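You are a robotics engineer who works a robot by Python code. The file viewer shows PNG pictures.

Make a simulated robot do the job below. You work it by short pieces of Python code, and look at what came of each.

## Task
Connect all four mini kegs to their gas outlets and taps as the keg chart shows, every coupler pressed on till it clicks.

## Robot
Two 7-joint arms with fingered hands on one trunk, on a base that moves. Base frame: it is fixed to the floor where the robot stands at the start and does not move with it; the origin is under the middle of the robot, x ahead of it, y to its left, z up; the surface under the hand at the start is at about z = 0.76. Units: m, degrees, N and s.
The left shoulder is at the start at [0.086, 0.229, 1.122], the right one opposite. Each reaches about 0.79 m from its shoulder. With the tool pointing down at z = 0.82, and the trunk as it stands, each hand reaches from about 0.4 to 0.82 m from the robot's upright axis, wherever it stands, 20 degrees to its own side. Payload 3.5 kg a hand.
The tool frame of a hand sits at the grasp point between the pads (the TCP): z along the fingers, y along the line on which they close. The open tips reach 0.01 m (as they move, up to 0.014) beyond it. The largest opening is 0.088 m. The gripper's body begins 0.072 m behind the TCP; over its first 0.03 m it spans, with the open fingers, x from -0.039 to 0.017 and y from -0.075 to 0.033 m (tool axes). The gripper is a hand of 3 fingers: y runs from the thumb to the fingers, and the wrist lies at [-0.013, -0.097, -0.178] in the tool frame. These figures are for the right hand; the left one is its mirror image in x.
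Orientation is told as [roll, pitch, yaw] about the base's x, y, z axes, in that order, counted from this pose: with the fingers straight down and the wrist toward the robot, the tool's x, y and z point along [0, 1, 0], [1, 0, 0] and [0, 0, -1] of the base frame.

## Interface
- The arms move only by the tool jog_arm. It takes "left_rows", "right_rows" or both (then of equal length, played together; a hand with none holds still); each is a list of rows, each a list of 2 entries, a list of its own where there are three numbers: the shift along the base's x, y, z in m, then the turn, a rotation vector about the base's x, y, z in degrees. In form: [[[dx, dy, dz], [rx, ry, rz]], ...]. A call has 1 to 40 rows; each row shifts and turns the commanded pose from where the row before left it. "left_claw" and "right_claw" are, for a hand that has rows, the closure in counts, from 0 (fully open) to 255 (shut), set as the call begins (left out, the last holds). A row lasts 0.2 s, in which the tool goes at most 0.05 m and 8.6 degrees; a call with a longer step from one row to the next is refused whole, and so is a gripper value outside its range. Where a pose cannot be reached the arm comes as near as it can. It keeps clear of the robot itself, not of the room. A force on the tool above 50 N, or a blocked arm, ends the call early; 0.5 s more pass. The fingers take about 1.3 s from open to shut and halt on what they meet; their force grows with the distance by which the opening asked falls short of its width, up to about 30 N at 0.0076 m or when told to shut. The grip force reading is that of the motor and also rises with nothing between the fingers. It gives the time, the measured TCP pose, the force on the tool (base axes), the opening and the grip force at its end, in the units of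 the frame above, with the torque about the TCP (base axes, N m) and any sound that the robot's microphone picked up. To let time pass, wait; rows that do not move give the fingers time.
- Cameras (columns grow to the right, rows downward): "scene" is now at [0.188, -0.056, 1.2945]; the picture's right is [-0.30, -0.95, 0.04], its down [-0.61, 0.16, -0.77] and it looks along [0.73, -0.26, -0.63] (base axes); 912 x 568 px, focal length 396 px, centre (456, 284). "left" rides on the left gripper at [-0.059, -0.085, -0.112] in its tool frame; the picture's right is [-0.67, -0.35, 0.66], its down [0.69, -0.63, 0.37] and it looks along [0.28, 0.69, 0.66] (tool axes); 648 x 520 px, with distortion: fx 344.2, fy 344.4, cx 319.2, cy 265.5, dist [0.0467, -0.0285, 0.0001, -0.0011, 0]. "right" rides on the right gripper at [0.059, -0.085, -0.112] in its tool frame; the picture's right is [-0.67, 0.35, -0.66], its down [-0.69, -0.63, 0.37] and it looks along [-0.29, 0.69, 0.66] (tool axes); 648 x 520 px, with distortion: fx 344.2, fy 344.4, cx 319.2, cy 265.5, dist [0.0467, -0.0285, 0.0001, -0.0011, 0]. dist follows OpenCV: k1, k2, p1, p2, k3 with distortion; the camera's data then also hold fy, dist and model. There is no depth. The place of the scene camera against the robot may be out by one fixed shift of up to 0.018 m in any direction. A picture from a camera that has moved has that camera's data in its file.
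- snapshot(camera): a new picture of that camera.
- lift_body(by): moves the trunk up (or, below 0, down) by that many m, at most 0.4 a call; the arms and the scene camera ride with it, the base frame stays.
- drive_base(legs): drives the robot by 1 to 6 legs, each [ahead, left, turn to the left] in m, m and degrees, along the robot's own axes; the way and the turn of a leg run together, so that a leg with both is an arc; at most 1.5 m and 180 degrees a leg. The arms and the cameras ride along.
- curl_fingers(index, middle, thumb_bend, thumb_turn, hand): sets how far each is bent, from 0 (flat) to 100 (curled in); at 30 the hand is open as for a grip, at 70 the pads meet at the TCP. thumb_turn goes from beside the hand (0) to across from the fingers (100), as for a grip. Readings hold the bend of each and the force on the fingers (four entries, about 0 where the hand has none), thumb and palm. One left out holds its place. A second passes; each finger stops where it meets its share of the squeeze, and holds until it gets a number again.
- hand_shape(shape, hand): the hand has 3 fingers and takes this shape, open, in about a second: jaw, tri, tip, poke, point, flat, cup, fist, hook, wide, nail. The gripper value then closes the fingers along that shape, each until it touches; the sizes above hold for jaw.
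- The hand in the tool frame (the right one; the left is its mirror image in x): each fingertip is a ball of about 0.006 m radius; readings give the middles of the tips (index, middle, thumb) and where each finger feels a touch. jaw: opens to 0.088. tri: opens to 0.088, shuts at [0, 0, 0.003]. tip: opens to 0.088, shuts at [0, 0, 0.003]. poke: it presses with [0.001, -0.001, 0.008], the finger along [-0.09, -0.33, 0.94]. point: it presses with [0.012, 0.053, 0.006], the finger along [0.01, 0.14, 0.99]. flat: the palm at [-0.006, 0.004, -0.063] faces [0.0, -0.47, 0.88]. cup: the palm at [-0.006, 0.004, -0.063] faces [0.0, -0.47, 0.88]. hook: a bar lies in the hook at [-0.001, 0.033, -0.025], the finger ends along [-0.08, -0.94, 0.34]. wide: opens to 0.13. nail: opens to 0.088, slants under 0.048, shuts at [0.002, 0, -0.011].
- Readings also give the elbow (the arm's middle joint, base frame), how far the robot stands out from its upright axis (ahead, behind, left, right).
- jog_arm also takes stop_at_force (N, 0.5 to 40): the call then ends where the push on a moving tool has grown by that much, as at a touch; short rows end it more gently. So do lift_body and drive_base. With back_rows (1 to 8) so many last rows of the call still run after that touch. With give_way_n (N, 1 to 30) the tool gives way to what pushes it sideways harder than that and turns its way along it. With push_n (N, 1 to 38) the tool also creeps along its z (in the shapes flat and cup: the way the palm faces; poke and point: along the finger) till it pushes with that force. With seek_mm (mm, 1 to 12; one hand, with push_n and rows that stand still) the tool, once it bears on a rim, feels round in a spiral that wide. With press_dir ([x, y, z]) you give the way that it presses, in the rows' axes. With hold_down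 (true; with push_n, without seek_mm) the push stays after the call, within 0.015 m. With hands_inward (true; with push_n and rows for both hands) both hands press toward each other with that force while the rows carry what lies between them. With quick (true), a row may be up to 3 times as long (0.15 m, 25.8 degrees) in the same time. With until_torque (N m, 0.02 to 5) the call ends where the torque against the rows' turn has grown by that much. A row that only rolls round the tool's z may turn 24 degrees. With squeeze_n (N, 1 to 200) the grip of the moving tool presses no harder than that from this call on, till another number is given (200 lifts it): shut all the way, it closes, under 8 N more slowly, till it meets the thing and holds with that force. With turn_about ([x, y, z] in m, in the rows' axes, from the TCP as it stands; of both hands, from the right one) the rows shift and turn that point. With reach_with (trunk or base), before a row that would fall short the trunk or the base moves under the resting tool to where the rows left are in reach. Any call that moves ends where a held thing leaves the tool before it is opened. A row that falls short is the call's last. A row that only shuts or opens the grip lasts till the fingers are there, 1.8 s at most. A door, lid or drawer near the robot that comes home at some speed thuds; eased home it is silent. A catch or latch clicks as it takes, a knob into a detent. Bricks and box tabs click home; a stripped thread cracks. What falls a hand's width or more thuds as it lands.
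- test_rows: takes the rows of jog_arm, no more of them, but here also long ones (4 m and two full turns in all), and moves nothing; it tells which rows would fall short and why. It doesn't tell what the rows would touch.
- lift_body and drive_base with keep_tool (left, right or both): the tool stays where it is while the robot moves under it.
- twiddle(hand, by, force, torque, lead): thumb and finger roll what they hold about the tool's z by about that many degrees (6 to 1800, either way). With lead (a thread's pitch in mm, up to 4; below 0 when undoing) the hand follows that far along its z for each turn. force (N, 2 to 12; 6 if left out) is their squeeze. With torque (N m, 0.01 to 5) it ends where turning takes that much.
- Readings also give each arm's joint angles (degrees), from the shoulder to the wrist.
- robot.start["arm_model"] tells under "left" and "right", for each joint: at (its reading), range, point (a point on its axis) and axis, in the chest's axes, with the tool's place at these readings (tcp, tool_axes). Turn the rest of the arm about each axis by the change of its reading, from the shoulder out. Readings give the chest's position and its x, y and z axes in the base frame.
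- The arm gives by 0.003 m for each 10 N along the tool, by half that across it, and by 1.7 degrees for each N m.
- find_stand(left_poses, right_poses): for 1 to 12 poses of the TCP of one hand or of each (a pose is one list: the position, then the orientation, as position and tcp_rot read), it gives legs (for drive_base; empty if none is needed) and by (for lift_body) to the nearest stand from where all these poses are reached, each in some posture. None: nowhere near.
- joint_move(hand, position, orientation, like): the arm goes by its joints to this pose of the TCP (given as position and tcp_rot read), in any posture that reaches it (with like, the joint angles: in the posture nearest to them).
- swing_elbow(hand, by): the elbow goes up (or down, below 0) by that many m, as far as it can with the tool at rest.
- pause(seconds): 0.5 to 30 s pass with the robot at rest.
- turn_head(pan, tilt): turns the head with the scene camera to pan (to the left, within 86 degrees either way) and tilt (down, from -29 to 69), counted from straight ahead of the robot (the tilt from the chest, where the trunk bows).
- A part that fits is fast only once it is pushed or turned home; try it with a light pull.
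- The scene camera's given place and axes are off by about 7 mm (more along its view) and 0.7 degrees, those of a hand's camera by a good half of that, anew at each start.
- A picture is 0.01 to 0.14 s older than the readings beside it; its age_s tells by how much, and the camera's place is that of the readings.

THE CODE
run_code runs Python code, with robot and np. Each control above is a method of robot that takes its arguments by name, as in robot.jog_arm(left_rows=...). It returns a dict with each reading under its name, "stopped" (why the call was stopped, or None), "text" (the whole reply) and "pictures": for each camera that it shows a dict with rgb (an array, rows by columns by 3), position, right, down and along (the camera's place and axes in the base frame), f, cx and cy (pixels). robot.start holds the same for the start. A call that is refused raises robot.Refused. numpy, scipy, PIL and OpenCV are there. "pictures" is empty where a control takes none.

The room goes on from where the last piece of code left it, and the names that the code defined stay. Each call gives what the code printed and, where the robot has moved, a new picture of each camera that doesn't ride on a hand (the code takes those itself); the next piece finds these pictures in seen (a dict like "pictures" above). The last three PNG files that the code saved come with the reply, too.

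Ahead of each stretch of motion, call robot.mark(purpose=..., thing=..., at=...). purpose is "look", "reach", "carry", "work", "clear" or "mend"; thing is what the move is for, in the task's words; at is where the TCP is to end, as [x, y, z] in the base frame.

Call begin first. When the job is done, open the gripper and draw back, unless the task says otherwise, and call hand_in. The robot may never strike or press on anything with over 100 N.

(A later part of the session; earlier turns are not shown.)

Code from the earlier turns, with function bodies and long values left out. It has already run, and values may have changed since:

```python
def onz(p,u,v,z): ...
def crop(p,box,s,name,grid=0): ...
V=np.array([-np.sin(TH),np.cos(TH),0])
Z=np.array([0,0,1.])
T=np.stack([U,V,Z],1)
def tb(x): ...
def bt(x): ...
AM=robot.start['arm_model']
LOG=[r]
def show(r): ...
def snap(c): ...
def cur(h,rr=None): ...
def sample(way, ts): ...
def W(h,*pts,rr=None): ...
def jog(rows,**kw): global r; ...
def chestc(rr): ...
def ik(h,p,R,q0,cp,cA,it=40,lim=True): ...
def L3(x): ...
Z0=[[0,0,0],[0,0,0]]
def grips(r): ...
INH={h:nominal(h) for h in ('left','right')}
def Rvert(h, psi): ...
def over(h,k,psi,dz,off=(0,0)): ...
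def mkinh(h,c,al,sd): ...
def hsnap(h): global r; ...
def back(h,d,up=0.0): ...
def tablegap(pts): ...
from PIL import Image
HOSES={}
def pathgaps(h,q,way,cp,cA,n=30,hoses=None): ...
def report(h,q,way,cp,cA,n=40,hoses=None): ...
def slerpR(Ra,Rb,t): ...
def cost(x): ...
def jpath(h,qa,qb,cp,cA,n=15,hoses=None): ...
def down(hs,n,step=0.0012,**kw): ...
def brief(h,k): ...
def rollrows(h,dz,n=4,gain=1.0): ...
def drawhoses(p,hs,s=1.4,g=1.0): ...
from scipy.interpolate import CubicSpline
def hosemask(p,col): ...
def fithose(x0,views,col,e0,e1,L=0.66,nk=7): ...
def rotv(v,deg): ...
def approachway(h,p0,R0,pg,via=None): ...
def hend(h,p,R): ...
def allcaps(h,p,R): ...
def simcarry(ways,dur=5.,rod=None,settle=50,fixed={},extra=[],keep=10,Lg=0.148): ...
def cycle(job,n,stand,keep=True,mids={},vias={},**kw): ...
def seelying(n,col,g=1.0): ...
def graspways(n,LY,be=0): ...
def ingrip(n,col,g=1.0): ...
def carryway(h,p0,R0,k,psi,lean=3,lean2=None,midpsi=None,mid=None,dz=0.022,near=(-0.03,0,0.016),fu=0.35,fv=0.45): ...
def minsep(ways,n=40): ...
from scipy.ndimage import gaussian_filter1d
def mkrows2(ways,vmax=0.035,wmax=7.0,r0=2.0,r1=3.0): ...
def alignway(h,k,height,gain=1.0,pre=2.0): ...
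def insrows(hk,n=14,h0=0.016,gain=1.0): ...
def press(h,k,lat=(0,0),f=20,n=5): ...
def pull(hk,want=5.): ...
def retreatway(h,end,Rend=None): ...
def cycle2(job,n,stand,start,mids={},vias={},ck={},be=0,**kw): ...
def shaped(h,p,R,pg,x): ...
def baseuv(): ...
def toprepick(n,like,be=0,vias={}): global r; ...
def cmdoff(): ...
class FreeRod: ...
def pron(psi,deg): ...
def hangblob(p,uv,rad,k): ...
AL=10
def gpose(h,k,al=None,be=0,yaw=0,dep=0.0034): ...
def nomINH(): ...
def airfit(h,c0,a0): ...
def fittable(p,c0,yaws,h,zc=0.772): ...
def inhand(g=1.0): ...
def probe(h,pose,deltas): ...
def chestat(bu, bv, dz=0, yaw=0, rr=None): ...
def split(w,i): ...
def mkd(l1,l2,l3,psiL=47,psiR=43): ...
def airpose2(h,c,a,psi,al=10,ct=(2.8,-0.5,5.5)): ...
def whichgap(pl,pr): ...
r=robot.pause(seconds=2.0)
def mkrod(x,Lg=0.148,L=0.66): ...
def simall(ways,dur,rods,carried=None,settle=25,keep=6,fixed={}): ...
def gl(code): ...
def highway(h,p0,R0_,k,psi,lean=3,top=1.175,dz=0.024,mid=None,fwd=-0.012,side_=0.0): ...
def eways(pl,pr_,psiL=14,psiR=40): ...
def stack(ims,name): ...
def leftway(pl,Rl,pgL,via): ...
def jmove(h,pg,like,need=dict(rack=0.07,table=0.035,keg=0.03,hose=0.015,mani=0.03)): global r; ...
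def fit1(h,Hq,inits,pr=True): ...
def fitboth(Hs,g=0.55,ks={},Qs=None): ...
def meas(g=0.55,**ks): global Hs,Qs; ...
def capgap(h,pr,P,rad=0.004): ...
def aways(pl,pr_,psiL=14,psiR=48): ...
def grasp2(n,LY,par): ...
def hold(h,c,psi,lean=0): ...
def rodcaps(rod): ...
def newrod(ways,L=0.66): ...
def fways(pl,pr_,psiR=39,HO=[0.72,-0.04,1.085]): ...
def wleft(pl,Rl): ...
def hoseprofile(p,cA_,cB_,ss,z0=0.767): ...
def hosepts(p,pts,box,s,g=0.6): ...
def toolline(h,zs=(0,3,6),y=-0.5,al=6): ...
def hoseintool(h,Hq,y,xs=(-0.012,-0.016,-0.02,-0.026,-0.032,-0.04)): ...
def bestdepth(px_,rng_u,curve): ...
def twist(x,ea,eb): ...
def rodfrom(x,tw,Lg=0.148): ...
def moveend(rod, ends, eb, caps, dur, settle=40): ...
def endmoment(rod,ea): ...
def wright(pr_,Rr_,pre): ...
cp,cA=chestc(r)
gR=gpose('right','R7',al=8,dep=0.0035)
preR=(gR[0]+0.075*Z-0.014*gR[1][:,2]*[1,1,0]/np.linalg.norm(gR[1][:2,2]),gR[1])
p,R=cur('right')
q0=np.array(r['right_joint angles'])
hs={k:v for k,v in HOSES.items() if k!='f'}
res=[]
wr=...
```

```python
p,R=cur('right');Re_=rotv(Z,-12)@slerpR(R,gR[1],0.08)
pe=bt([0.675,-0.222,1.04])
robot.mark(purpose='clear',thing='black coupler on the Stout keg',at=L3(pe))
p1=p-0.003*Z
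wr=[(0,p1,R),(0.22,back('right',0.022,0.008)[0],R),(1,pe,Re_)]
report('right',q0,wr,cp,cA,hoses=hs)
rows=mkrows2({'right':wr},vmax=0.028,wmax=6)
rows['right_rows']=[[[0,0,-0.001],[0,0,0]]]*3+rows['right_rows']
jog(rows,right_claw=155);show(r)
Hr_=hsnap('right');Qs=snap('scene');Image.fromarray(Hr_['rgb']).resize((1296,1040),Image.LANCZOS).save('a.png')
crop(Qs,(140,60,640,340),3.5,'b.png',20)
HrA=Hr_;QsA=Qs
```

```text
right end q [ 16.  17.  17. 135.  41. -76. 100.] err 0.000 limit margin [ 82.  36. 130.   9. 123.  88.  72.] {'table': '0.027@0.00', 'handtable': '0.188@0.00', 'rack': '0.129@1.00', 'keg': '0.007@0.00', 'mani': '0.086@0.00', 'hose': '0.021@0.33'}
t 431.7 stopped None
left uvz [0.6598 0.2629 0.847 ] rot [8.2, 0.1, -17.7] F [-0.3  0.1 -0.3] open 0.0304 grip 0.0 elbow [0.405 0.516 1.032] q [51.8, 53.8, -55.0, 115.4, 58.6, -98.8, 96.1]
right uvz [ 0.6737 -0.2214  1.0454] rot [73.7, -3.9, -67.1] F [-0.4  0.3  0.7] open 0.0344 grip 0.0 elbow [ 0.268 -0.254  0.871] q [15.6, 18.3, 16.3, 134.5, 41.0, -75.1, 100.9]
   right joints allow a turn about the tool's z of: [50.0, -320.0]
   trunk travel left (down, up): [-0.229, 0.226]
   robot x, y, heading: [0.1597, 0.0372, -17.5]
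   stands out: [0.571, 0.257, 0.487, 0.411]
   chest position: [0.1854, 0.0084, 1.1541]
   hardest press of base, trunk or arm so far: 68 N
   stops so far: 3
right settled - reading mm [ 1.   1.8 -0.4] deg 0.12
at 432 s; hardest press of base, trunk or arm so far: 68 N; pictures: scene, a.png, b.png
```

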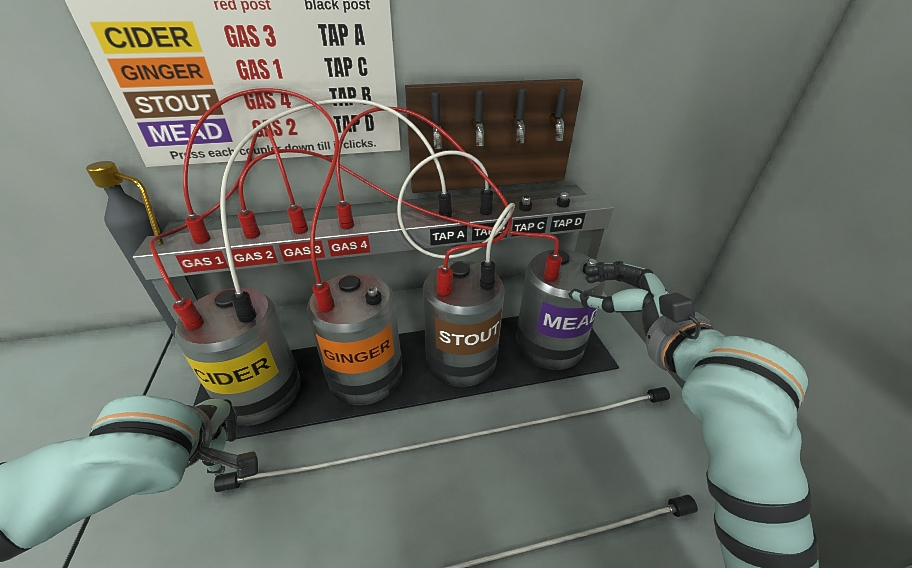

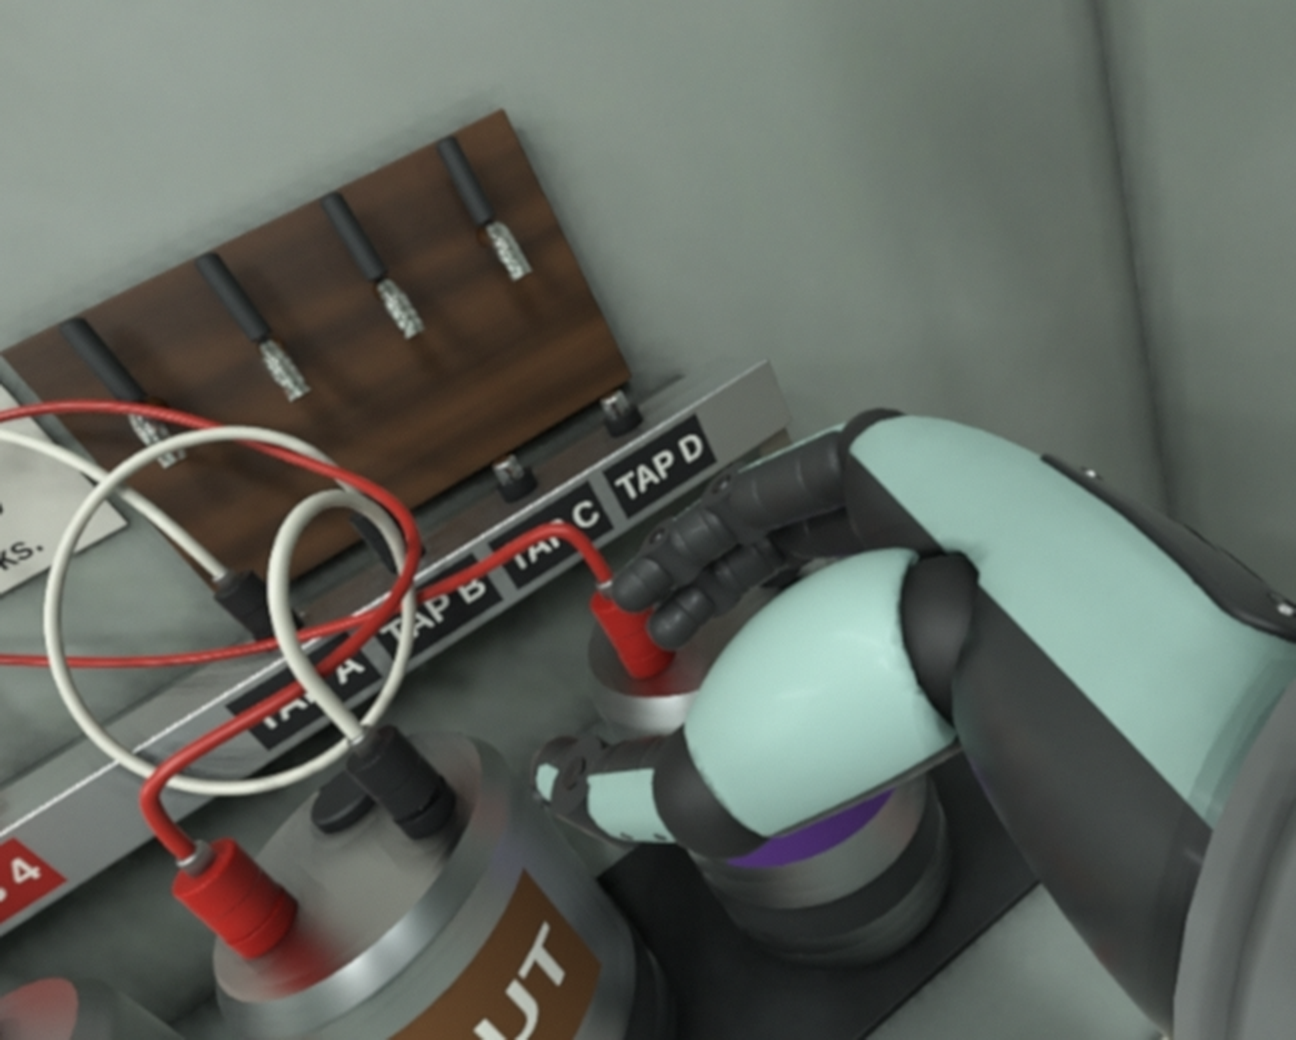

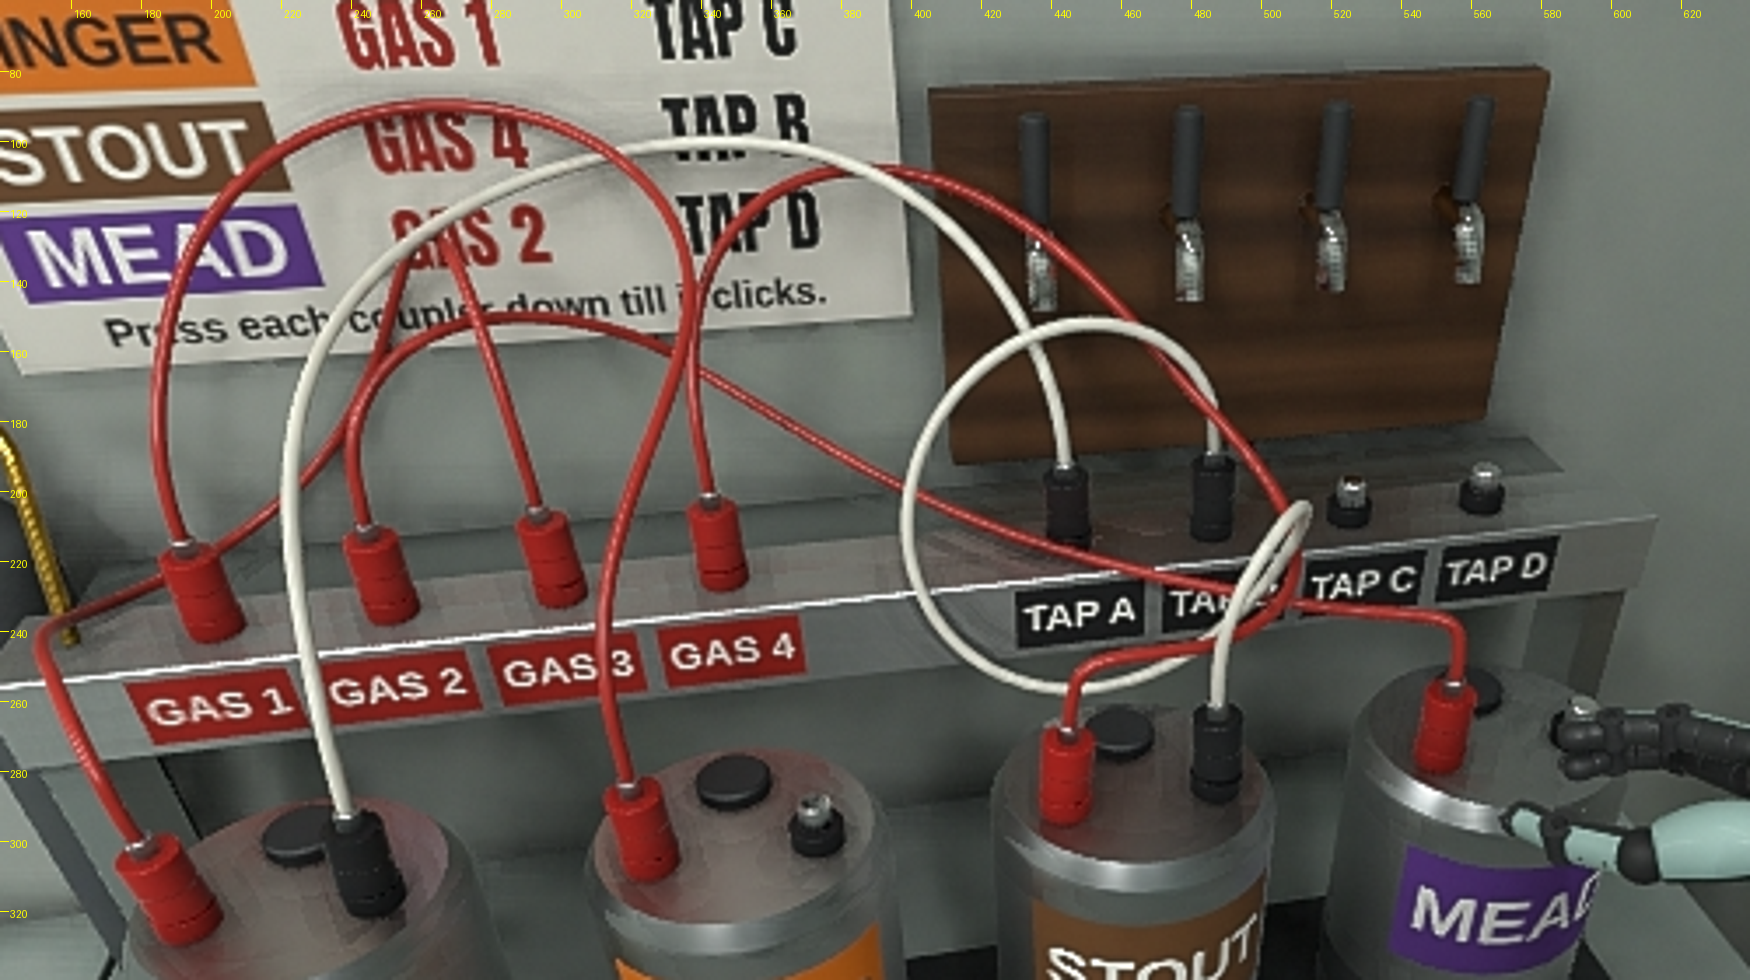

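```python
A_=np.array([(1218,705),(1225,640),(1245,570),(1275,525),(1300,507),(1303,525),(1270,570),(1230,630),(1180,660),(1120,683),(1060,688),(990,670),(935,620),(908,540),(915,460),(955,390),(1020,340),(1090,325),(1160,345),(1200,390),(1213,450)])/3.5+[140,60]-.5
B_=np.array([(355,735),(310,680),(280,620),(278,560),(305,510),(345,497),(385,520),(408,580),(405,650),(370,715),(310,765),(230,790),(150,775),(90,725),(52,640),(60,560),(110,480),(180,440),(250,433),(320,460),(355,500)])/2-.5
def dens(P,n):
    s=np.r_[0,np.cumsum(np.linalg.norm(np.diff(P,axis=0),axis=1))];return CubicSpline(s,P)(np.linspace(0,s[-1],n))
def rays(p,P):
    W_=np.array([onz(p,a,b,p['position'][2]+ (1 if False else 0)+0) for a,b in P[:0]])
    import cv2
    if 'dist' in p:
        n=cv2.undistortPoints(P.reshape(-1,1,2).astype(np.float64),np.array([[p['f'],0,p['cx']],[0,p['fy'],p['cy']],[0,0,1]]),np.array(p['dist'])).reshape(-1,2)
    else: n=(P-[p['cx'],p['cy']])/p['f']
    D=n[:,:1]*p['right']+n[:,1:]*p['down']+p['along'];return D/np.linalg.norm(D,axis=1)[:,None]
def dtwhose(pa,Pa,pb,Pb,n=90):
    Da,Db=rays(pa,dens(Pa,n)),rays(pb,dens(Pb,n));w=pa['position']-pb['position'];b=Da@Db.T;d=(Da@w)[:,None];e=(Db@w)[None];s=(b*e-d)/(1-b*b);t=(e-b*d)/(1-b*b)
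    Xa=pa['position']+s[...,None]*Da[:,None];Xb=pb['position']+t[...,None]*Db[None];C=np.linalg.norm(Xa-Xb,axis=2);M=(Xa+Xb)/2
    S=np.full((n,n),np.inf);S[0,0]=0;K={}
    for i in range(n):
        for j in range(n):
            for di,dj in ((1,0),(0,1),(1,1)):
                if i>=di and j>=dj:
                    v=S[i-di,j-dj]+C[i,j]+20*np.sum((M[i,j]-M[i-di,j-dj])**2)
                    if v<S[i,j]: S[i,j]=v;K[i,j]=(i-di,j-dj)
    k=(n-1,n-1);o=[k]
    while k!=(0,0): k=K[k];o.append(k)
    o=o[::-1];P=np.array([M[k] for k in o]);print('miss mm',np.round(1000*np.mean([C[k] for k in o]),1));P=gaussian_filter1d(P,1.5,axis=0,mode='nearest');return dens(P[::2],61)@T
xf=dtwhose(QsA,A_,HrA,B_);print(np.round(xf[::4],3),'len',np.linalg.norm(np.diff(xf,axis=0),axis=1).sum())
HOSES['f']=xf
drawhoses(QsA,list(HOSES.values()),2.0).crop((200,100,1400,720)).save('b.png');drawhoses(HrA,list(HOSES.values()),1.6).save('a.png')
```

```text
miss mm 1.5
[[ 0.799 -0.132  1.01 ]
 [ 0.801 -0.136  1.052]
 [ 0.817 -0.159  1.082]
 [ 0.845 -0.179  1.063]
 [ 0.863 -0.171  1.026]
 [ 0.862 -0.145  0.994]
 [ 0.869 -0.109  0.975]
 [ 0.878 -0.068  0.972]
 [ 0.894 -0.034  0.986]
 [ 0.91  -0.015  1.02 ]
 [ 0.925 -0.016  1.058]
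 [ 0.936 -0.036  1.093]
 [ 0.943 -0.071  1.116]
 [ 0.939 -0.111  1.122]
 [ 0.943 -0.148  1.103]
 [ 0.939 -0.165  1.066]] len 0.632834272498063
at 432 s; hardest press of base, trunk or arm so far: 68 N; pictures: b.png, a.png
```

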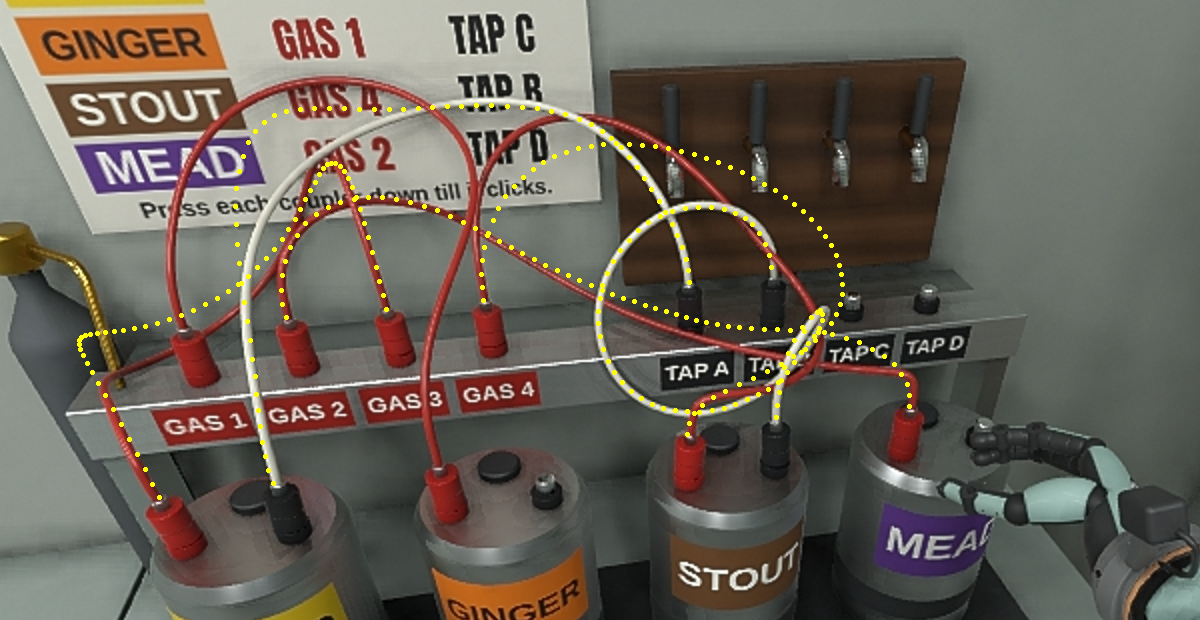

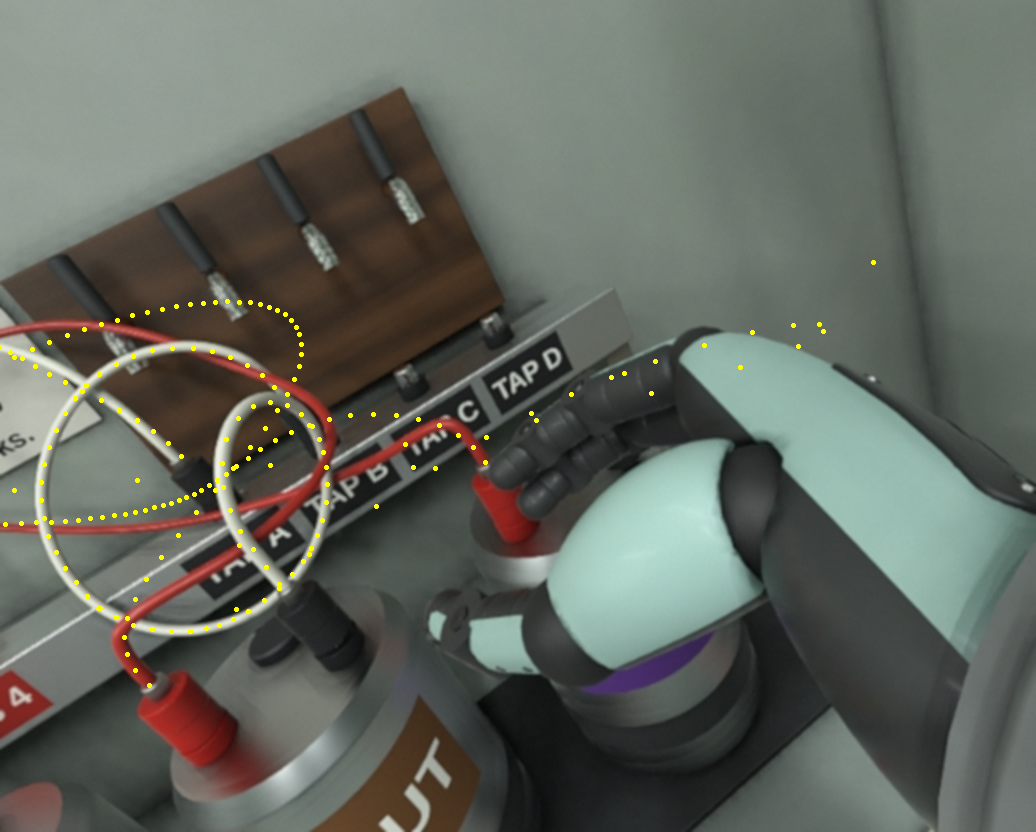

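```python
print({k:(np.round(v[0],3),np.round(v[-1],3),len(v)) for k,v in HOSES.items()})
def dtwhose2(pa,Pa,pb,Pb,n=70):
    Da,Db=rays(pa,dens(Pa,n)),rays(pb,dens(Pb,n));w=pa['position']-pb['position'];b=Da@Db.T;d=(Da@w)[:,None];e=(Db@w)[None];s=(b*e-d)/(1-b*b);t=(e-b*d)/(1-b*b)
    Xa=pa['position']+s[...,None]*Da[:,None];Xb=pb['position']+t[...,None]*Db[None];C=np.linalg.norm(Xa-Xb,axis=2);M=(Xa+Xb)/2
    S=np.full((n,n),np.inf);S[0,0]=0;K={}
    for i in range(n):
        for j in range(n):
            for di,dj in ((1,0),(0,1),(1,1)):
                if i>=di and j>=dj:
                    v=S[i-di,j-dj]+C[i,j]+20*np.sum((M[i,j]-M[i-di,j-dj])**2)
                    if v<S[i,j]: S[i,j]=v;K[i,j]=(i-di,j-dj)
    ends=[(n-1,j) for j in range(n//2,n)]+[(i,n-1) for i in range(n//2,n)];k=min(ends,key=lambda k:S[k]);o=[k]
    while k!=(0,0): k=K[k];o.append(k)
    o=o[::-1];P=np.array([M[k] for k in o]);print('miss mm',np.round(1000*np.mean([C[k] for k in o]),1));P=gaussian_filter1d(P,1.5,axis=0,mode='nearest');return dens(P[::2],41)@T
sc_=lambda P:np.array(P)/3.5+[140,60]-.5
xd=dtwhose2(QsA,sc_([(1068,730),(1075,680),(1110,660),(1200,648),(1265,620),(1295,575),(1288,510),(1240,440),(1180,370),(1110,295),(1030,220),(950,180),(880,170)]),HrA,np.array([(190,850),(152,805),(165,775),(230,725),(330,670),(395,600),(412,545),(385,495),(320,465),(230,430),(130,410),(50,408),(0,415)])/2-.5)
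print(np.round(xd[::4],3))
xb=dtwhose2(QsA,sc_([(1455,685),(1457,640),(1435,618),(1370,611),(1290,602),(1200,585),(1100,563),(1000,530),(900,488),(800,432),(700,372)]),HrA,np.array([(603,585),(585,545),(555,530),(500,555),(430,592),(350,622),(280,642),(170,660),(80,662),(0,660)])/2-.5)
print(np.round(xb[::4],3))
```

```text
{'b': (array([0.941, 0.226, 1.057]), array([ 0.803, -0.244,  1.003]), 61), 'c': (array([0.801, 0.296, 1.003]), array([0.941, 0.151, 1.057]), 61), 'd': (array([0.941, 0.076, 1.057]), array([ 0.802, -0.064,  1.002]), 61), 'e': (array([0.802, 0.226, 1.002]), array([ 0.942, -0.094,  1.057]), 61), 'f': (array([ 0.799, -0.132,  1.01 ]), array([ 0.939, -0.165,  1.066]), 61)}
miss mm 1.1
[[ 0.8   -0.066  1.007]
 [ 0.796 -0.088  1.037]
 [ 0.802 -0.128  1.034]
 [ 0.825 -0.162  1.032]
 [ 0.859 -0.183  1.045]
 [ 0.896 -0.181  1.062]
 [ 0.925 -0.162  1.084]
 [ 0.951 -0.14   1.107]
 [ 0.949 -0.116  1.134]
 [ 0.91  -0.106  1.148]
 [ 0.871 -0.096  1.159]]
miss mm 0.6
[[ 0.791 -0.24   1.009]
 [ 0.814 -0.228  1.031]
 [ 0.837 -0.197  1.024]
 [ 0.864 -0.17   1.017]
 [ 0.883 -0.136  1.019]
 [ 0.903 -0.103  1.021]
 [ 0.927 -0.072  1.024]
 [ 0.958 -0.049  1.021]
 [ 0.982 -0.018  1.029]
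 [ 1.003  0.012  1.04 ]
 [ 1.013  0.043  1.06 ]]
at 432 s; hardest press of base, trunk or arm so far: 68 N; pictures: none, as the robot has not moved
```

```python
HOSES['d']=np.vstack([xd[:30],dens(np.array([xd[30],[0.955,-0.07,1.17],[0.955,0.0,1.19],[0.945,0.06,1.14],[0.941,0.076,1.057]]),25)])
HOSES['b']=np.vstack([xb,HOSES['b'][:20][::-1]])
xa0=dens(np.array([(0.80,0.116,1.003),(0.805,0.112,1.06),(0.83,0.10,1.13),(0.87,0.11,1.2),(0.92,0.19,1.24),(0.945,0.28,1.19),(0.941,0.301,1.057)]),61)
HOSES['a']=fithose(xa0,[QsA],'red',(np.array([0.801,0.116,1.003]),np.array([0,0,1.])),(np.array([0.941,0.301,1.057]),np.array([0,0,1.])),L=0.64)
print(np.round(HOSES['a'][::6],3))
robot.mark(purpose='reach',thing='black couplers of the Ginger tap line',at=L3(preR[0]))
jmove('right',preR,[27,20,34,100,51,-108,9],need=dict(rack=0.07,table=0.035,keg=0.028,hose=0.015,mani=0.03));show(r)
LY=seelying(7,'black',g=0.6)
for h in LY: print(h,np.round(tb(LY[h][0][0]),4),np.round(tb(LY[h][0][1]),3))
```

```text
[[0.801 0.116 1.003]
 [0.793 0.113 1.066]
 [0.806 0.089 1.122]
 [0.846 0.088 1.164]
 [0.885 0.121 1.201]
 [0.911 0.161 1.242]
 [0.947 0.211 1.252]
 [0.987 0.24  1.215]
 [0.996 0.266 1.162]
 [0.965 0.294 1.113]
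 [0.941 0.301 1.057]]
right [  27.   20.   34.  100.   51. -107.    8.] 0.0 {'table': 0.042, 'handtable': 0.076, 'rack': 0.113, 'keg': 0.034, 'mani': 0.185, 'hose': 0.078}
  -> None [26.5, 21.8, 32.1, 99.7, 52.0, -106.5, 9.7]
t 434.2 stopped None
left uvz [0.6597 0.2629 0.8472] rot [8.2, 0.1, -17.7] F [-0.4 -0.5 -0.8] open 0.0304 grip 0.0 elbow [0.405 0.516 1.032] q [51.8, 53.9, -54.9, 115.5, 58.6, -98.9, 96.1]
right uvz [ 0.6651 -0.4032  0.8512] rot [-8.2, 0.0, -17.6] F [-0.1  0.3 -0.1] open 0.0344 grip 0.0 elbow [ 0.328 -0.273  0.896] q [26.5, 21.8, 32.1, 99.7, 52.0, -106.5, 9.7]
   trunk travel left (down, up): [-0.229, 0.226]
   robot x, y, heading: [0.1597, 0.0372, -17.5]
   stands out: [0.576, 0.257, 0.487, 0.524]
   chest position: [0.1857, 0.0079, 1.1539]
   hardest press of base, trunk or arm so far: 68 N
   stops so far: 3
left settled - reading mm [0.7 0.1 1. ] deg 0.07
L7 du,dv mm, yaw, R, L [-0.63 -0.83  0.65 11.5  28.  ] n 65 med 0.69
right settled - reading mm [-1.3  1.1 -0.3] deg 0.05
R7 du,dv mm, yaw, R, L [-1.66e+00 -1.00e-02  1.74e+00  1.15e+01  2.80e+01] n 69 med 0.49
left [0.6615 0.2815 0.772 ] [-0.011  1.     0.   ]
right [ 0.6629 -0.4194  0.772 ] [ 0.03 -1.    0.  ]
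at 434 s; hardest press of base, trunk or arm so far: 68 N; pictures: scene, a.png, b.png
```

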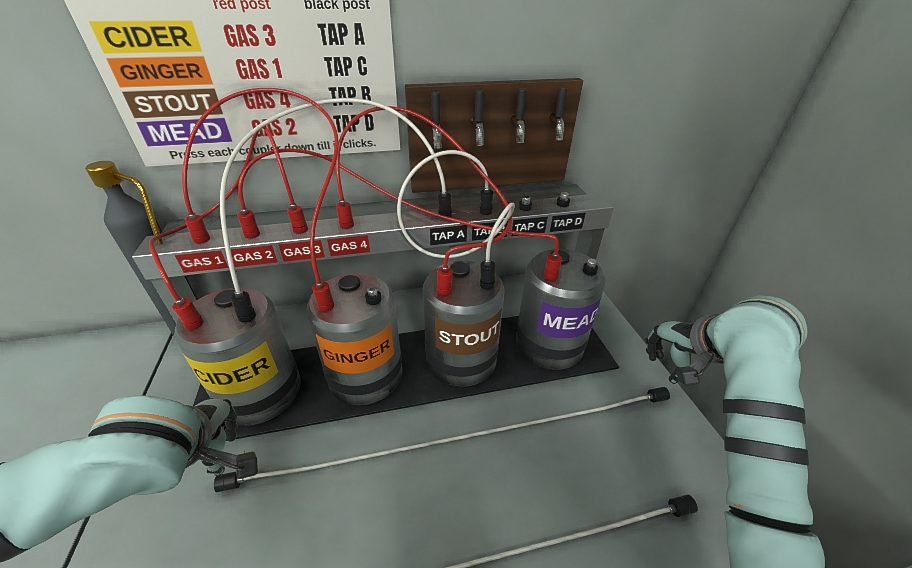

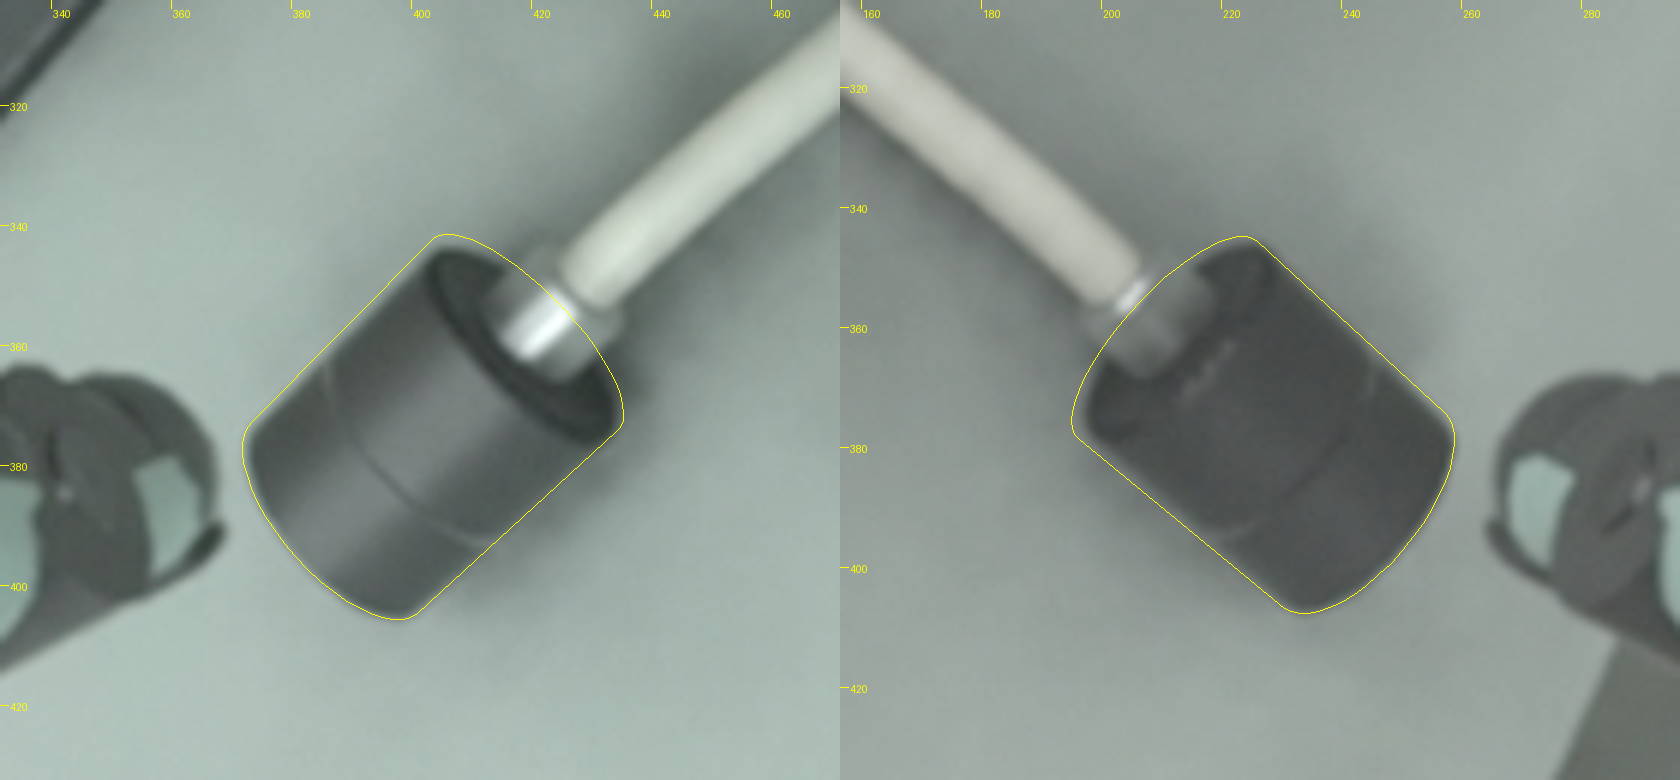

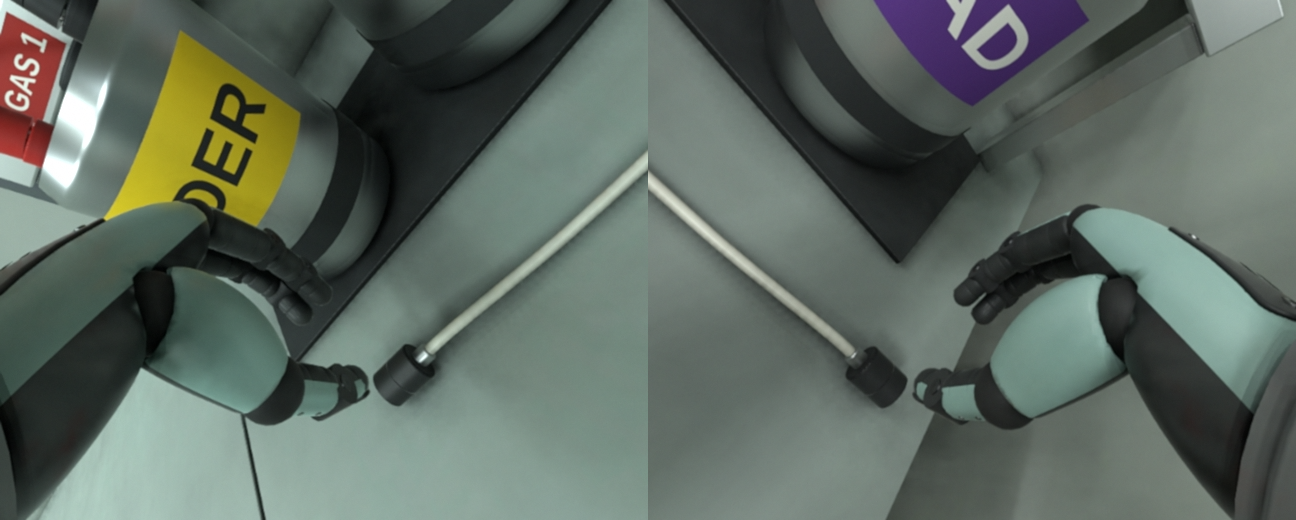

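```python
cp,cA=chestc(r)
par={'left':dict(al=8,be=0,dep=0.0027),'right':dict(al=8,be=0,dep=0.0033)}
gw=grasp2(7,LY,par)
qg={h:report(h,np.array(r[h+'_joint angles']),gw[h],cp,cA,n=8) for h in gw}
INH['left']=mkinh('left',[2.5,-1,3.5],8,-2);INH['right']=mkinh('right',[-2.5,-1,3.5],8,-2)
def gways(pl,pr_,psiL=17,psiR=42,top=1.14):
    pe,Re=over('left','GB',psiL,0.023);s=tb(pl[0]);Rm=rotv(V,4)@Rvert('left',40)
    wl=[(0,*pl),(0.11,bt([s[0]+0.0,s[1]-0.012,s[2]+0.06]),slerpR(pl[1],Rm,0.05)),(0.35,bt([0.665,0.215,0.975]),slerpR(pl[1],Rm,0.55)),(0.56,bt([0.705,0.115,1.055]),Rm),(0.78,pe+T@np.array([-0.04,0.002,0.032]),rotv(V,7)@Rvert('left',psiL+8)),(1,pe,Re)]
    pe,Re=over('right','TC',psiR,0.024);s=tb(pr_[0]);e=tb(pe);Rm=rotv(V,5)@Rvert('right',psiR+2)
    wr=[(0,*pr_),(0.11,bt([s[0]+0.005,s[1]+0.012,s[2]+0.06]),slerpR(pr_[1],Rm,0.05)),(0.35,bt([0.70,-0.365,1.0]),slerpR(pr_[1],Rm,0.55)),(0.56,bt([0.78,-0.325,top-0.01]),Rm),(0.76,bt([e[0]-0.04,e[1]-0.02,top-0.005]),Rm),(0.89,bt([e[0]-0.005,e[1]-0.002,0.5*(top+e[2])-0.008]),Re),(1,pe,Re)]
    return {'left':wl,'right':wr}
ways=gways(gw['left'][-1][1:],gw['right'][-1][1:])
for h in ways: report(h,qg[h],ways[h],cp,cA)
minsep(ways)
```

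```text
left end q [ 46.  51. -59. 107.  45. -86.  92.] err 0.000 limit margin [112.  74.  88.  29. 105.  65.  76.] {'table': '0.125@1.00', 'handtable': '0.001@1.00', 'rack': '1.000@0.00', 'keg': '0.044@0.57', 'mani': '0.203@0.57', 'hose': '0.133@0.00'}
right end q [ 22.  21.  31.  90.  47. -88.  -2.] err 0.000 limit margin [ 88.  44. 115.  44. 112.  57. 162.] {'table': '0.045@0.00', 'handtable': '0.001@1.00', 'rack': '0.097@0.71', 'keg': '0.081@0.00', 'mani': '0.201@0.00', 'hose': '0.187@0.00'}
left end q [ 48. -14. -24.  77. -40. -83. 172.] err 0.000 limit margin [106.   9.  88.  11. 111.  59.   0.] {'table': '0.071@0.59', 'handtable': '0.001@0.00', 'rack': '1.000@0.00', 'keg': '0.026@1.00', 'mani': '0.095@1.00', 'hose': '0.016@1.00'}
right end q [ 63.  11.  39.  62.  38. -48.  56.] err 0.000 limit margin [88. 34. 97. 40. 89. 44. 91.] {'table': '0.044@0.18', 'handtable': '0.001@0.00', 'rack': '0.097@0.00', 'keg': '0.057@1.00', 'mani': '0.030@1.00', 'hose': '0.012@1.00'}
hand-hand gap 0.234 TCP span start 0.695 max 0.695
at 434 s; hardest press of base, trunk or arm so far: 68 N; pictures: none, as the robot has not moved
```

```python
oth=np.array([bt([0.801,0.116,z]) for z in np.arange(0.965,1.0,0.005)])
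for psi in (14,17,20,24,28):
    w=gways(gw['left'][-1][1:],gw['right'][-1][1:],psiL=psi)['left']
    print(psi,end=' ');q=report('left',qg['left'],w,cp,cA);pe,Re=w[-1][1:]
    print('   gap to GR coupler',capgap('left',(pe-0.023*Z,Re),oth,0.0115),capgap('left',(pe-0.023*Z,Re),oth@T,0.0115))
    q2,e,pts=ik('left',pe-0.03*Z,Re,q,cp,cA);print('   seated',np.round(q2),round(e,4),np.round(tb(pts[3]),3))
def testway(ways_list):
    rows={'left_rows':[],'right_rows':[]}
    for ways,n in ways_list:
        for h in ways:
            P,Rs=sample(ways[h],np.linspace(0,1,n+1));rows[h+'_rows']+=[[L3(a),L3(b)] for a,b in zip(np.diff(P,axis=0),np.degrees((Rs[1:]*Rs[:-1].inv()).as_rotvec()))]
    rows={k:v for k,v in rows.items() if v}
    t=robot.test_rows(**rows);print(t['text'].split('\nleft fingertips')[0][:900]);return t
dn={h:[(0,*ways[h][-1][1:]),(1,ways[h][-1][1]-0.03*Z,ways[h][-1][2])] for h in ways}
t=testway([(gw,4),(ways,30),(dn,3)]);print(t.keys())
for x in LOG:
    if 'left_position' in x and 0.97<x['left_position'][2]<0.99 and tb(x['left_position'])[0]>0.78: print(x['t'],np.round(tb(x['left_position']),3),x['left_joint angles'],np.round(tb(x['left_elbow']),3))
```

```text
14 left end q [ 48. -19. -19.  74. -47. -82. 172.] err 0.000 limit margin [106.   4.  88.  11. 111.  57.   0.] {'table': '0.070@0.59', 'handtable': '0.001@0.00', 'rack': '1.000@0.00', 'keg': '0.026@1.00', 'mani': '0.096@1.00', 'hose': '0.018@1.00'}
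   gap to GR coupler [(0.128, 5), (0.135, 4)] [(0.012, 2), (0.014, 0)]
   seated [ 44. -23. -14.  71. -59. -73. 172.] 0.0011 [0.373 0.158 0.933]
17 left end q [ 48. -14. -24.  77. -40. -83. 172.] err 0.000 limit margin [106.   9.  88.  11. 111.  59.   0.] {'table': '0.071@0.59', 'handtable': '0.001@0.00', 'rack': '1.000@0.00', 'keg': '0.026@1.00', 'mani': '0.095@1.00', 'hose': '0.016@1.00'}
   gap to GR coupler [(0.13, 5), (0.137, 4)] [(0.01, 2), (0.012, 0)]
   seated [ 44. -18. -20.  74. -50. -75. 172.] 0.0001 [0.382 0.18  0.926]
20 left end q [ 48.  -9. -28.  80. -33. -84. 172.] err 0.000 limit margin [106.  14.  88.  11. 111.  60.   0.] {'table': '0.069@1.00', 'handtable': '0.001@0.00', 'rack': '1.000@0.00', 'keg': '0.026@1.00', 'mani': '0.094@1.00', 'hose': '0.014@1.00'}
   gap to GR coupler [(0.132, 5), (0.139, 4)] [(0.007, 2), (0.009, 0)]
   seated [ 45. -13. -25.  77. -42. -77. 172.] 0.0001 [0.391 0.202 0.921]
24 left end q [ 49.  -4. -32.  83. -26. -84. 172.] err 0.000 limit margin [106.  19.  88.  11. 111.  62.   0.] {'table': '0.068@1.00', 'handtable': '0.001@0.00', 'rack': '1.000@0.00', 'keg': '0.026@1.00', 'mani': '0.093@1.00', 'hose': '0.012@1.00'}
   gap to GR coupler [(0.135, 5), (0.142, 4)] [(0.005, 2), (0.006, 3)]
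   seated [ 45.  -7. -30.  80. -34. -77. 172.] 0.0 [0.402 0.229 0.919]
28 left end q [ 49.   1. -35.  86. -21. -83. 172.] err 0.000 limit margin [106.  24.  88.  11. 111.  64.   0.] {'table': '0.070@1.00', 'handtable': '0.001@0.00', 'rack': '1.000@0.00', 'keg': '0.026@1.00', 'mani': '0.092@1.00', 'hose': '0.010@1.00'}
   gap to GR coupler [(0.138, 5), (0.144, 4)] [(0.003, 2), (0.004, 3)]
   seated [ 46.  -2. -33.  83. -28. -76. 172.] 0.0 [0.412 0.253 0.92 ]
left hand would fall short: row 34, 35, 36, 37 (row 34: the arm would meet the robot's body; short by 0.007 m and 1.0 degrees; another posture of the arm reaches the last pose; with reach_with the robot looks for a place from which the rows are in reach)
dict_keys(['stopped', 'text', 'left hand would fall short', 'left fingertips at the last pose, as now bent (base frame)', 'right fingertips at the last pose, as now bent (base frame)', 'pictures'])
151.2 [0.797 0.299 0.982] [35.8, 27.9, -31.9, 93.2, -5.2, -48.4, 146.5] [0.364 0.536 0.974]
152.9 [0.799 0.298 0.986] [36.1, 28.0, -31.6, 94.4, -2.9, -50.2, 145.6] [0.364 0.537 0.98 ]
154.2 [0.8   0.297 0.986] [36.0, 28.2, -31.6, 94.8, -2.8, -50.4, 145.5] [0.365 0.539 0.979]
294.4 [ 0.799 -0.062  0.98 ] [54.5, 3.7, -40.4, 73.5, -19.8, -41.1, 159.9] [0.431 0.279 0.952]
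295.9 [ 0.8   -0.063  0.984] [54.5, 4.1, -40.1, 75.2, -17.5, -42.4, 158.1] [0.433 0.282 0.953]
297.0 [ 0.8   -0.062  0.984] [54.5, 3.9, -40.0, 74.4, -18.5, -41.6, 158.5] [0.433 0.278 0.951]
321.0 [0.796 0.228 0.988] [33.1, 7.7, -18.2, 99.5, -28.2, -71.0, 160.6] [0.353 0.334 0.888]
322.9 [0.796 0.228 0.988] [33.1, 7.8, -18.1, 99.2, -28.2, -70.7, 160.7] [0.356 0.337 0.886]
324.8 [0.797 0.227 0.978] [32.6, 7.8, -18.5, 97.4, -30.7, -68.9, 162.7] [0.351 0.338 0.889]
326.1 [0.798 0.228 0.984] [32.7, 7.3, -17.7, 99.4, -28.6, -70.2, 160.1] [0.35  0.331 0.886]
328.6 [0.799 0.228 0.983] [32.8, 7.3, -17.8, 98.8, -29.2, -69.8, 160.6] [0.35  0.334 0.888]
at 434 s; hardest press of base, trunk or arm so far: 68 N; pictures: scene
```

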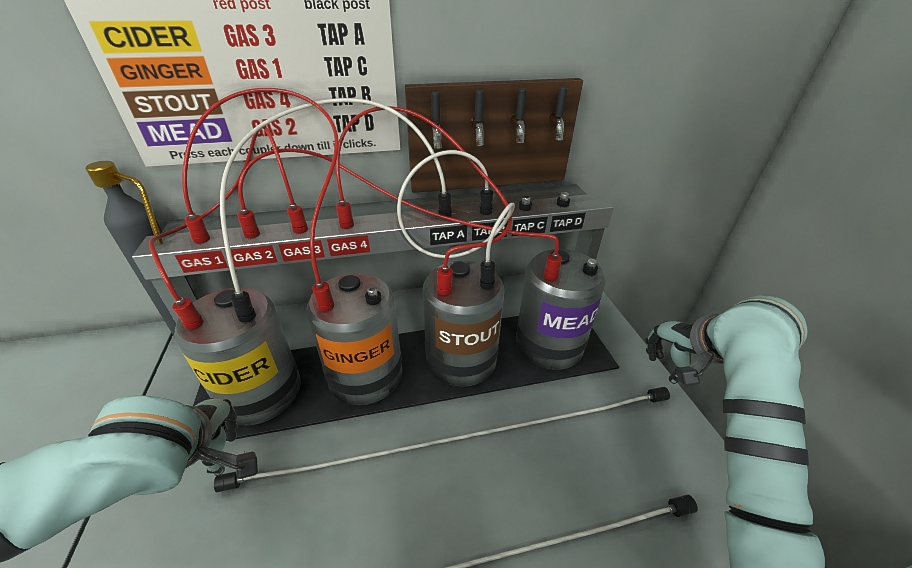

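```python
print(AM['left']['range'])
for al in (8,14):
  INH['left']=mkinh('left',[2.5,-1,3.5],al,-2)
  for psi in (17,21):
    pe,Re=over('left','GB',psi,-0.005);print('al',al,'psi',psi)
    for q3 in (-40,-30,-20,-10,0,10,20):
        q=np.array([45,0,q3,80,-30,-70,160.])
        for it in range(30):
            q[2]=q3;q,e,pts=ik('left',pe,Re,q,cp,cA,it=3,lim=False)
        print('   ',np.round(q),round(e,4),np.round(tb(pts[3]),3),'table %.3f'%tablegap(pts))
```

```text
[[-66.0, 170.0], [-23.0, 147.0], [-147.0, 147.0], [2.0, 144.0], [-164.0, 164.0], [-164.0, 164.0], [-172.0, 172.0]]
al 8 psi 17
    [ 54.  -2. -40.  75. -21. -96. 189.] 0.0 [0.436 0.237 0.945] table 0.083
    [ 48.  -9. -30.  74. -35. -86. 180.] 0.0002 [0.409 0.211 0.931] table 0.069
    [ 44. -17. -20.  74. -49. -76. 172.] 0.0002 [0.384 0.181 0.926] table 0.066
    [ 42. -25. -10.  74. -63. -65. 166.] 0.0002 [0.361 0.151 0.93 ] table 0.075
    [ 41. -33.   0.  74. -75. -56. 162.] 0.0002 [0.344 0.123 0.942] table 0.092
    [ 42. -40.  10.  74. -88. -47. 161.] 0.0002 [0.332 0.099 0.957] table 0.110
    [ 44. -45.  20.  74. -99. -41. 161.] 0.0002 [0.324 0.081 0.974] table 0.129
al 8 psi 21
    [ 52.  -0. -40.  78. -21. -91. 185.] 0.0 [0.434 0.25  0.94 ] table 0.078
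    [ 47.  -8. -30.  78. -34. -81. 175.] 0.0002 [0.406 0.222 0.924] table 0.062
    [ 42. -16. -20.  78. -48. -71. 167.] 0.0002 [0.379 0.19  0.919] table 0.060
    [ 40. -25. -10.  77. -60. -60. 160.] 0.0002 [0.355 0.156 0.924] table 0.071
    [ 39. -33.   0.  77. -72. -50. 155.] 0.0002 [0.338 0.125 0.936] table 0.089
    [ 40. -40.  10.  77. -84. -41. 152.] 0.0002 [0.326 0.1   0.953] table 0.109
    [ 42. -46.  20.  78. -95. -34. 152.] 0.0002 [0.319 0.081 0.971] table 0.128
al 14 psi 17
    [  56.   -1.  -40.   76.  -12. -101.  186.] 0.0 [0.445 0.238 0.954] table 0.092
    [ 51.  -9. -30.  76. -26. -92. 175.] 0.0 [0.418 0.212 0.938] table 0.076
    [ 47. -17. -20.  75. -40. -82. 166.] 0.0002 [0.392 0.181 0.932] table 0.071
    [ 44. -25. -10.  75. -54. -71. 159.] 0.0002 [0.368 0.15  0.935] table 0.078
    [ 43. -33.   0.  75. -66. -61. 154.] 0.0002 [0.35  0.121 0.946] table 0.094
    [ 44. -40.  10.  75. -78. -53. 151.] 0.0002 [0.337 0.098 0.962] table 0.113
    [ 47. -45.  20.  75. -88. -46. 150.] 0.0001 [0.328 0.079 0.978] table 0.131
al 14 psi 21
    [ 54.   1. -40.  79. -12. -97. 182.] 0.0 [0.443 0.251 0.948] table 0.086
    [ 49.  -7. -30.  79. -26. -87. 171.] 0.0 [0.415 0.222 0.931] table 0.069
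    [ 45. -16. -20.  79. -39. -77. 161.] 0.0002 [0.387 0.189 0.924] table 0.064
    [ 42. -24. -10.  79. -51. -66. 153.] 0.0002 [0.363 0.155 0.928] table 0.073
    [ 41. -33.   0.  78. -63. -56. 147.] 0.0002 [0.344 0.124 0.941] table 0.091
    [ 42. -40.  10.  79. -73. -47. 142.] 0.0002 [0.331 0.098 0.958] table 0.111
    [ 45. -46.  20.  79. -83. -40. 140.] 0.0002 [0.323 0.079 0.976] table 0.131
at 434 s; hardest press of base, trunk or arm so far: 68 N; pictures: none, as the robot has not moved
```

```python
print('AL',AL)
for al in (8,12,15):
  par={'left':dict(al=al,be=0,dep=0.0027),'right':dict(al=8,be=0,dep=0.0033)}
  gw=grasp2(7,LY,par);INH['left']=mkinh('left',[2.5,-1,3.5],al,-2)
  qg={h:pathgaps(h,np.array(r[h+'_joint angles']),gw[h],cp,cA,8)[1][-1] for h in gw}
  for psi in (17,20,23,26):
    ways=gways(gw['left'][-1][1:],gw['right'][-1][1:],psiL=psi)
    dn={h:[(0,*ways[h][-1][1:]),(1,ways[h][-1][1]-0.032*Z,ways[h][-1][2])] for h in ways}
    g1,Q,E,P,Rs=pathgaps('left',qg['left'],ways['left'],cp,cA,30);q2=ik('left',*dn['left'][-1][1:],Q[-1],cp,cA)[0]
    print(al,psi,np.round(q2),capgap('left',dn['left'][-1][1:],oth@T,0.0115)[0],end=' ');t=testway([(gw,4),(ways,30),(dn,4)])
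```

```text
AL 10
8 17 [ 44. -18. -19.  74. -51. -75. 172.] (0.01, 2) left hand would fall short: row 34, 35, 36, 37, 38 (row 34: the arm would meet the robot's body; short by 0.007 m and 1.0 degrees; another posture of the arm reaches the last pose; with reach_with the robot looks for a place from which the rows are in reach)
8 20 [ 44. -13. -24.  76. -43. -76. 172.] (0.007, 2) left hand would fall short: row 37, 38 (row 37: the arm would meet the robot's body; short by 0.008 m and 0.0 degrees; another posture of the arm reaches the last pose; with reach_with the robot looks for a place from which the rows are in reach)
8 23 [ 45.  -8. -28.  79. -37. -77. 172.] (0.005, 2) every row is in reach
8 26 [ 45.  -4. -31.  81. -31. -76. 172.] (0.004, 2) every row is in reach
12 17 [ 47. -14. -24.  75. -38. -84. 172.] (0.009, 2) left hand would fall short: row 36, 37, 38 (row 36: the arm would meet the robot's body; short by 0.007 m and 0.0 degrees; another posture of the arm reaches the last pose; with reach_with the robot looks for a place from which the rows are in reach)
12 20 [ 47.  -9. -28.  77. -32. -84. 172.] (0.007, 2) every row is in reach
12 23 [ 48.  -5. -32.  80. -26. -84. 172.] (0.005, 2) every row is in reach
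12 26 [ 48.  -1. -34.  82. -22. -83. 172.] (0.004, 2) every row is in reach
15 17 [ 49. -11. -27.  75. -30. -89. 172.] (0.009, 2) every row is in reach
15 20 [ 49.  -7. -30.  78. -24. -89. 172.] (0.007, 2) every row is in reach
15 23 [ 50.  -3. -33.  80. -20. -89. 172.] (0.005, 2) every row is in reach
15 26 [ 50.   0. -36.  83. -15. -88. 172.] (0.004, 2) every row is in reach
at 434 s; hardest press of base, trunk or arm so far: 68 N; pictures: scene
```

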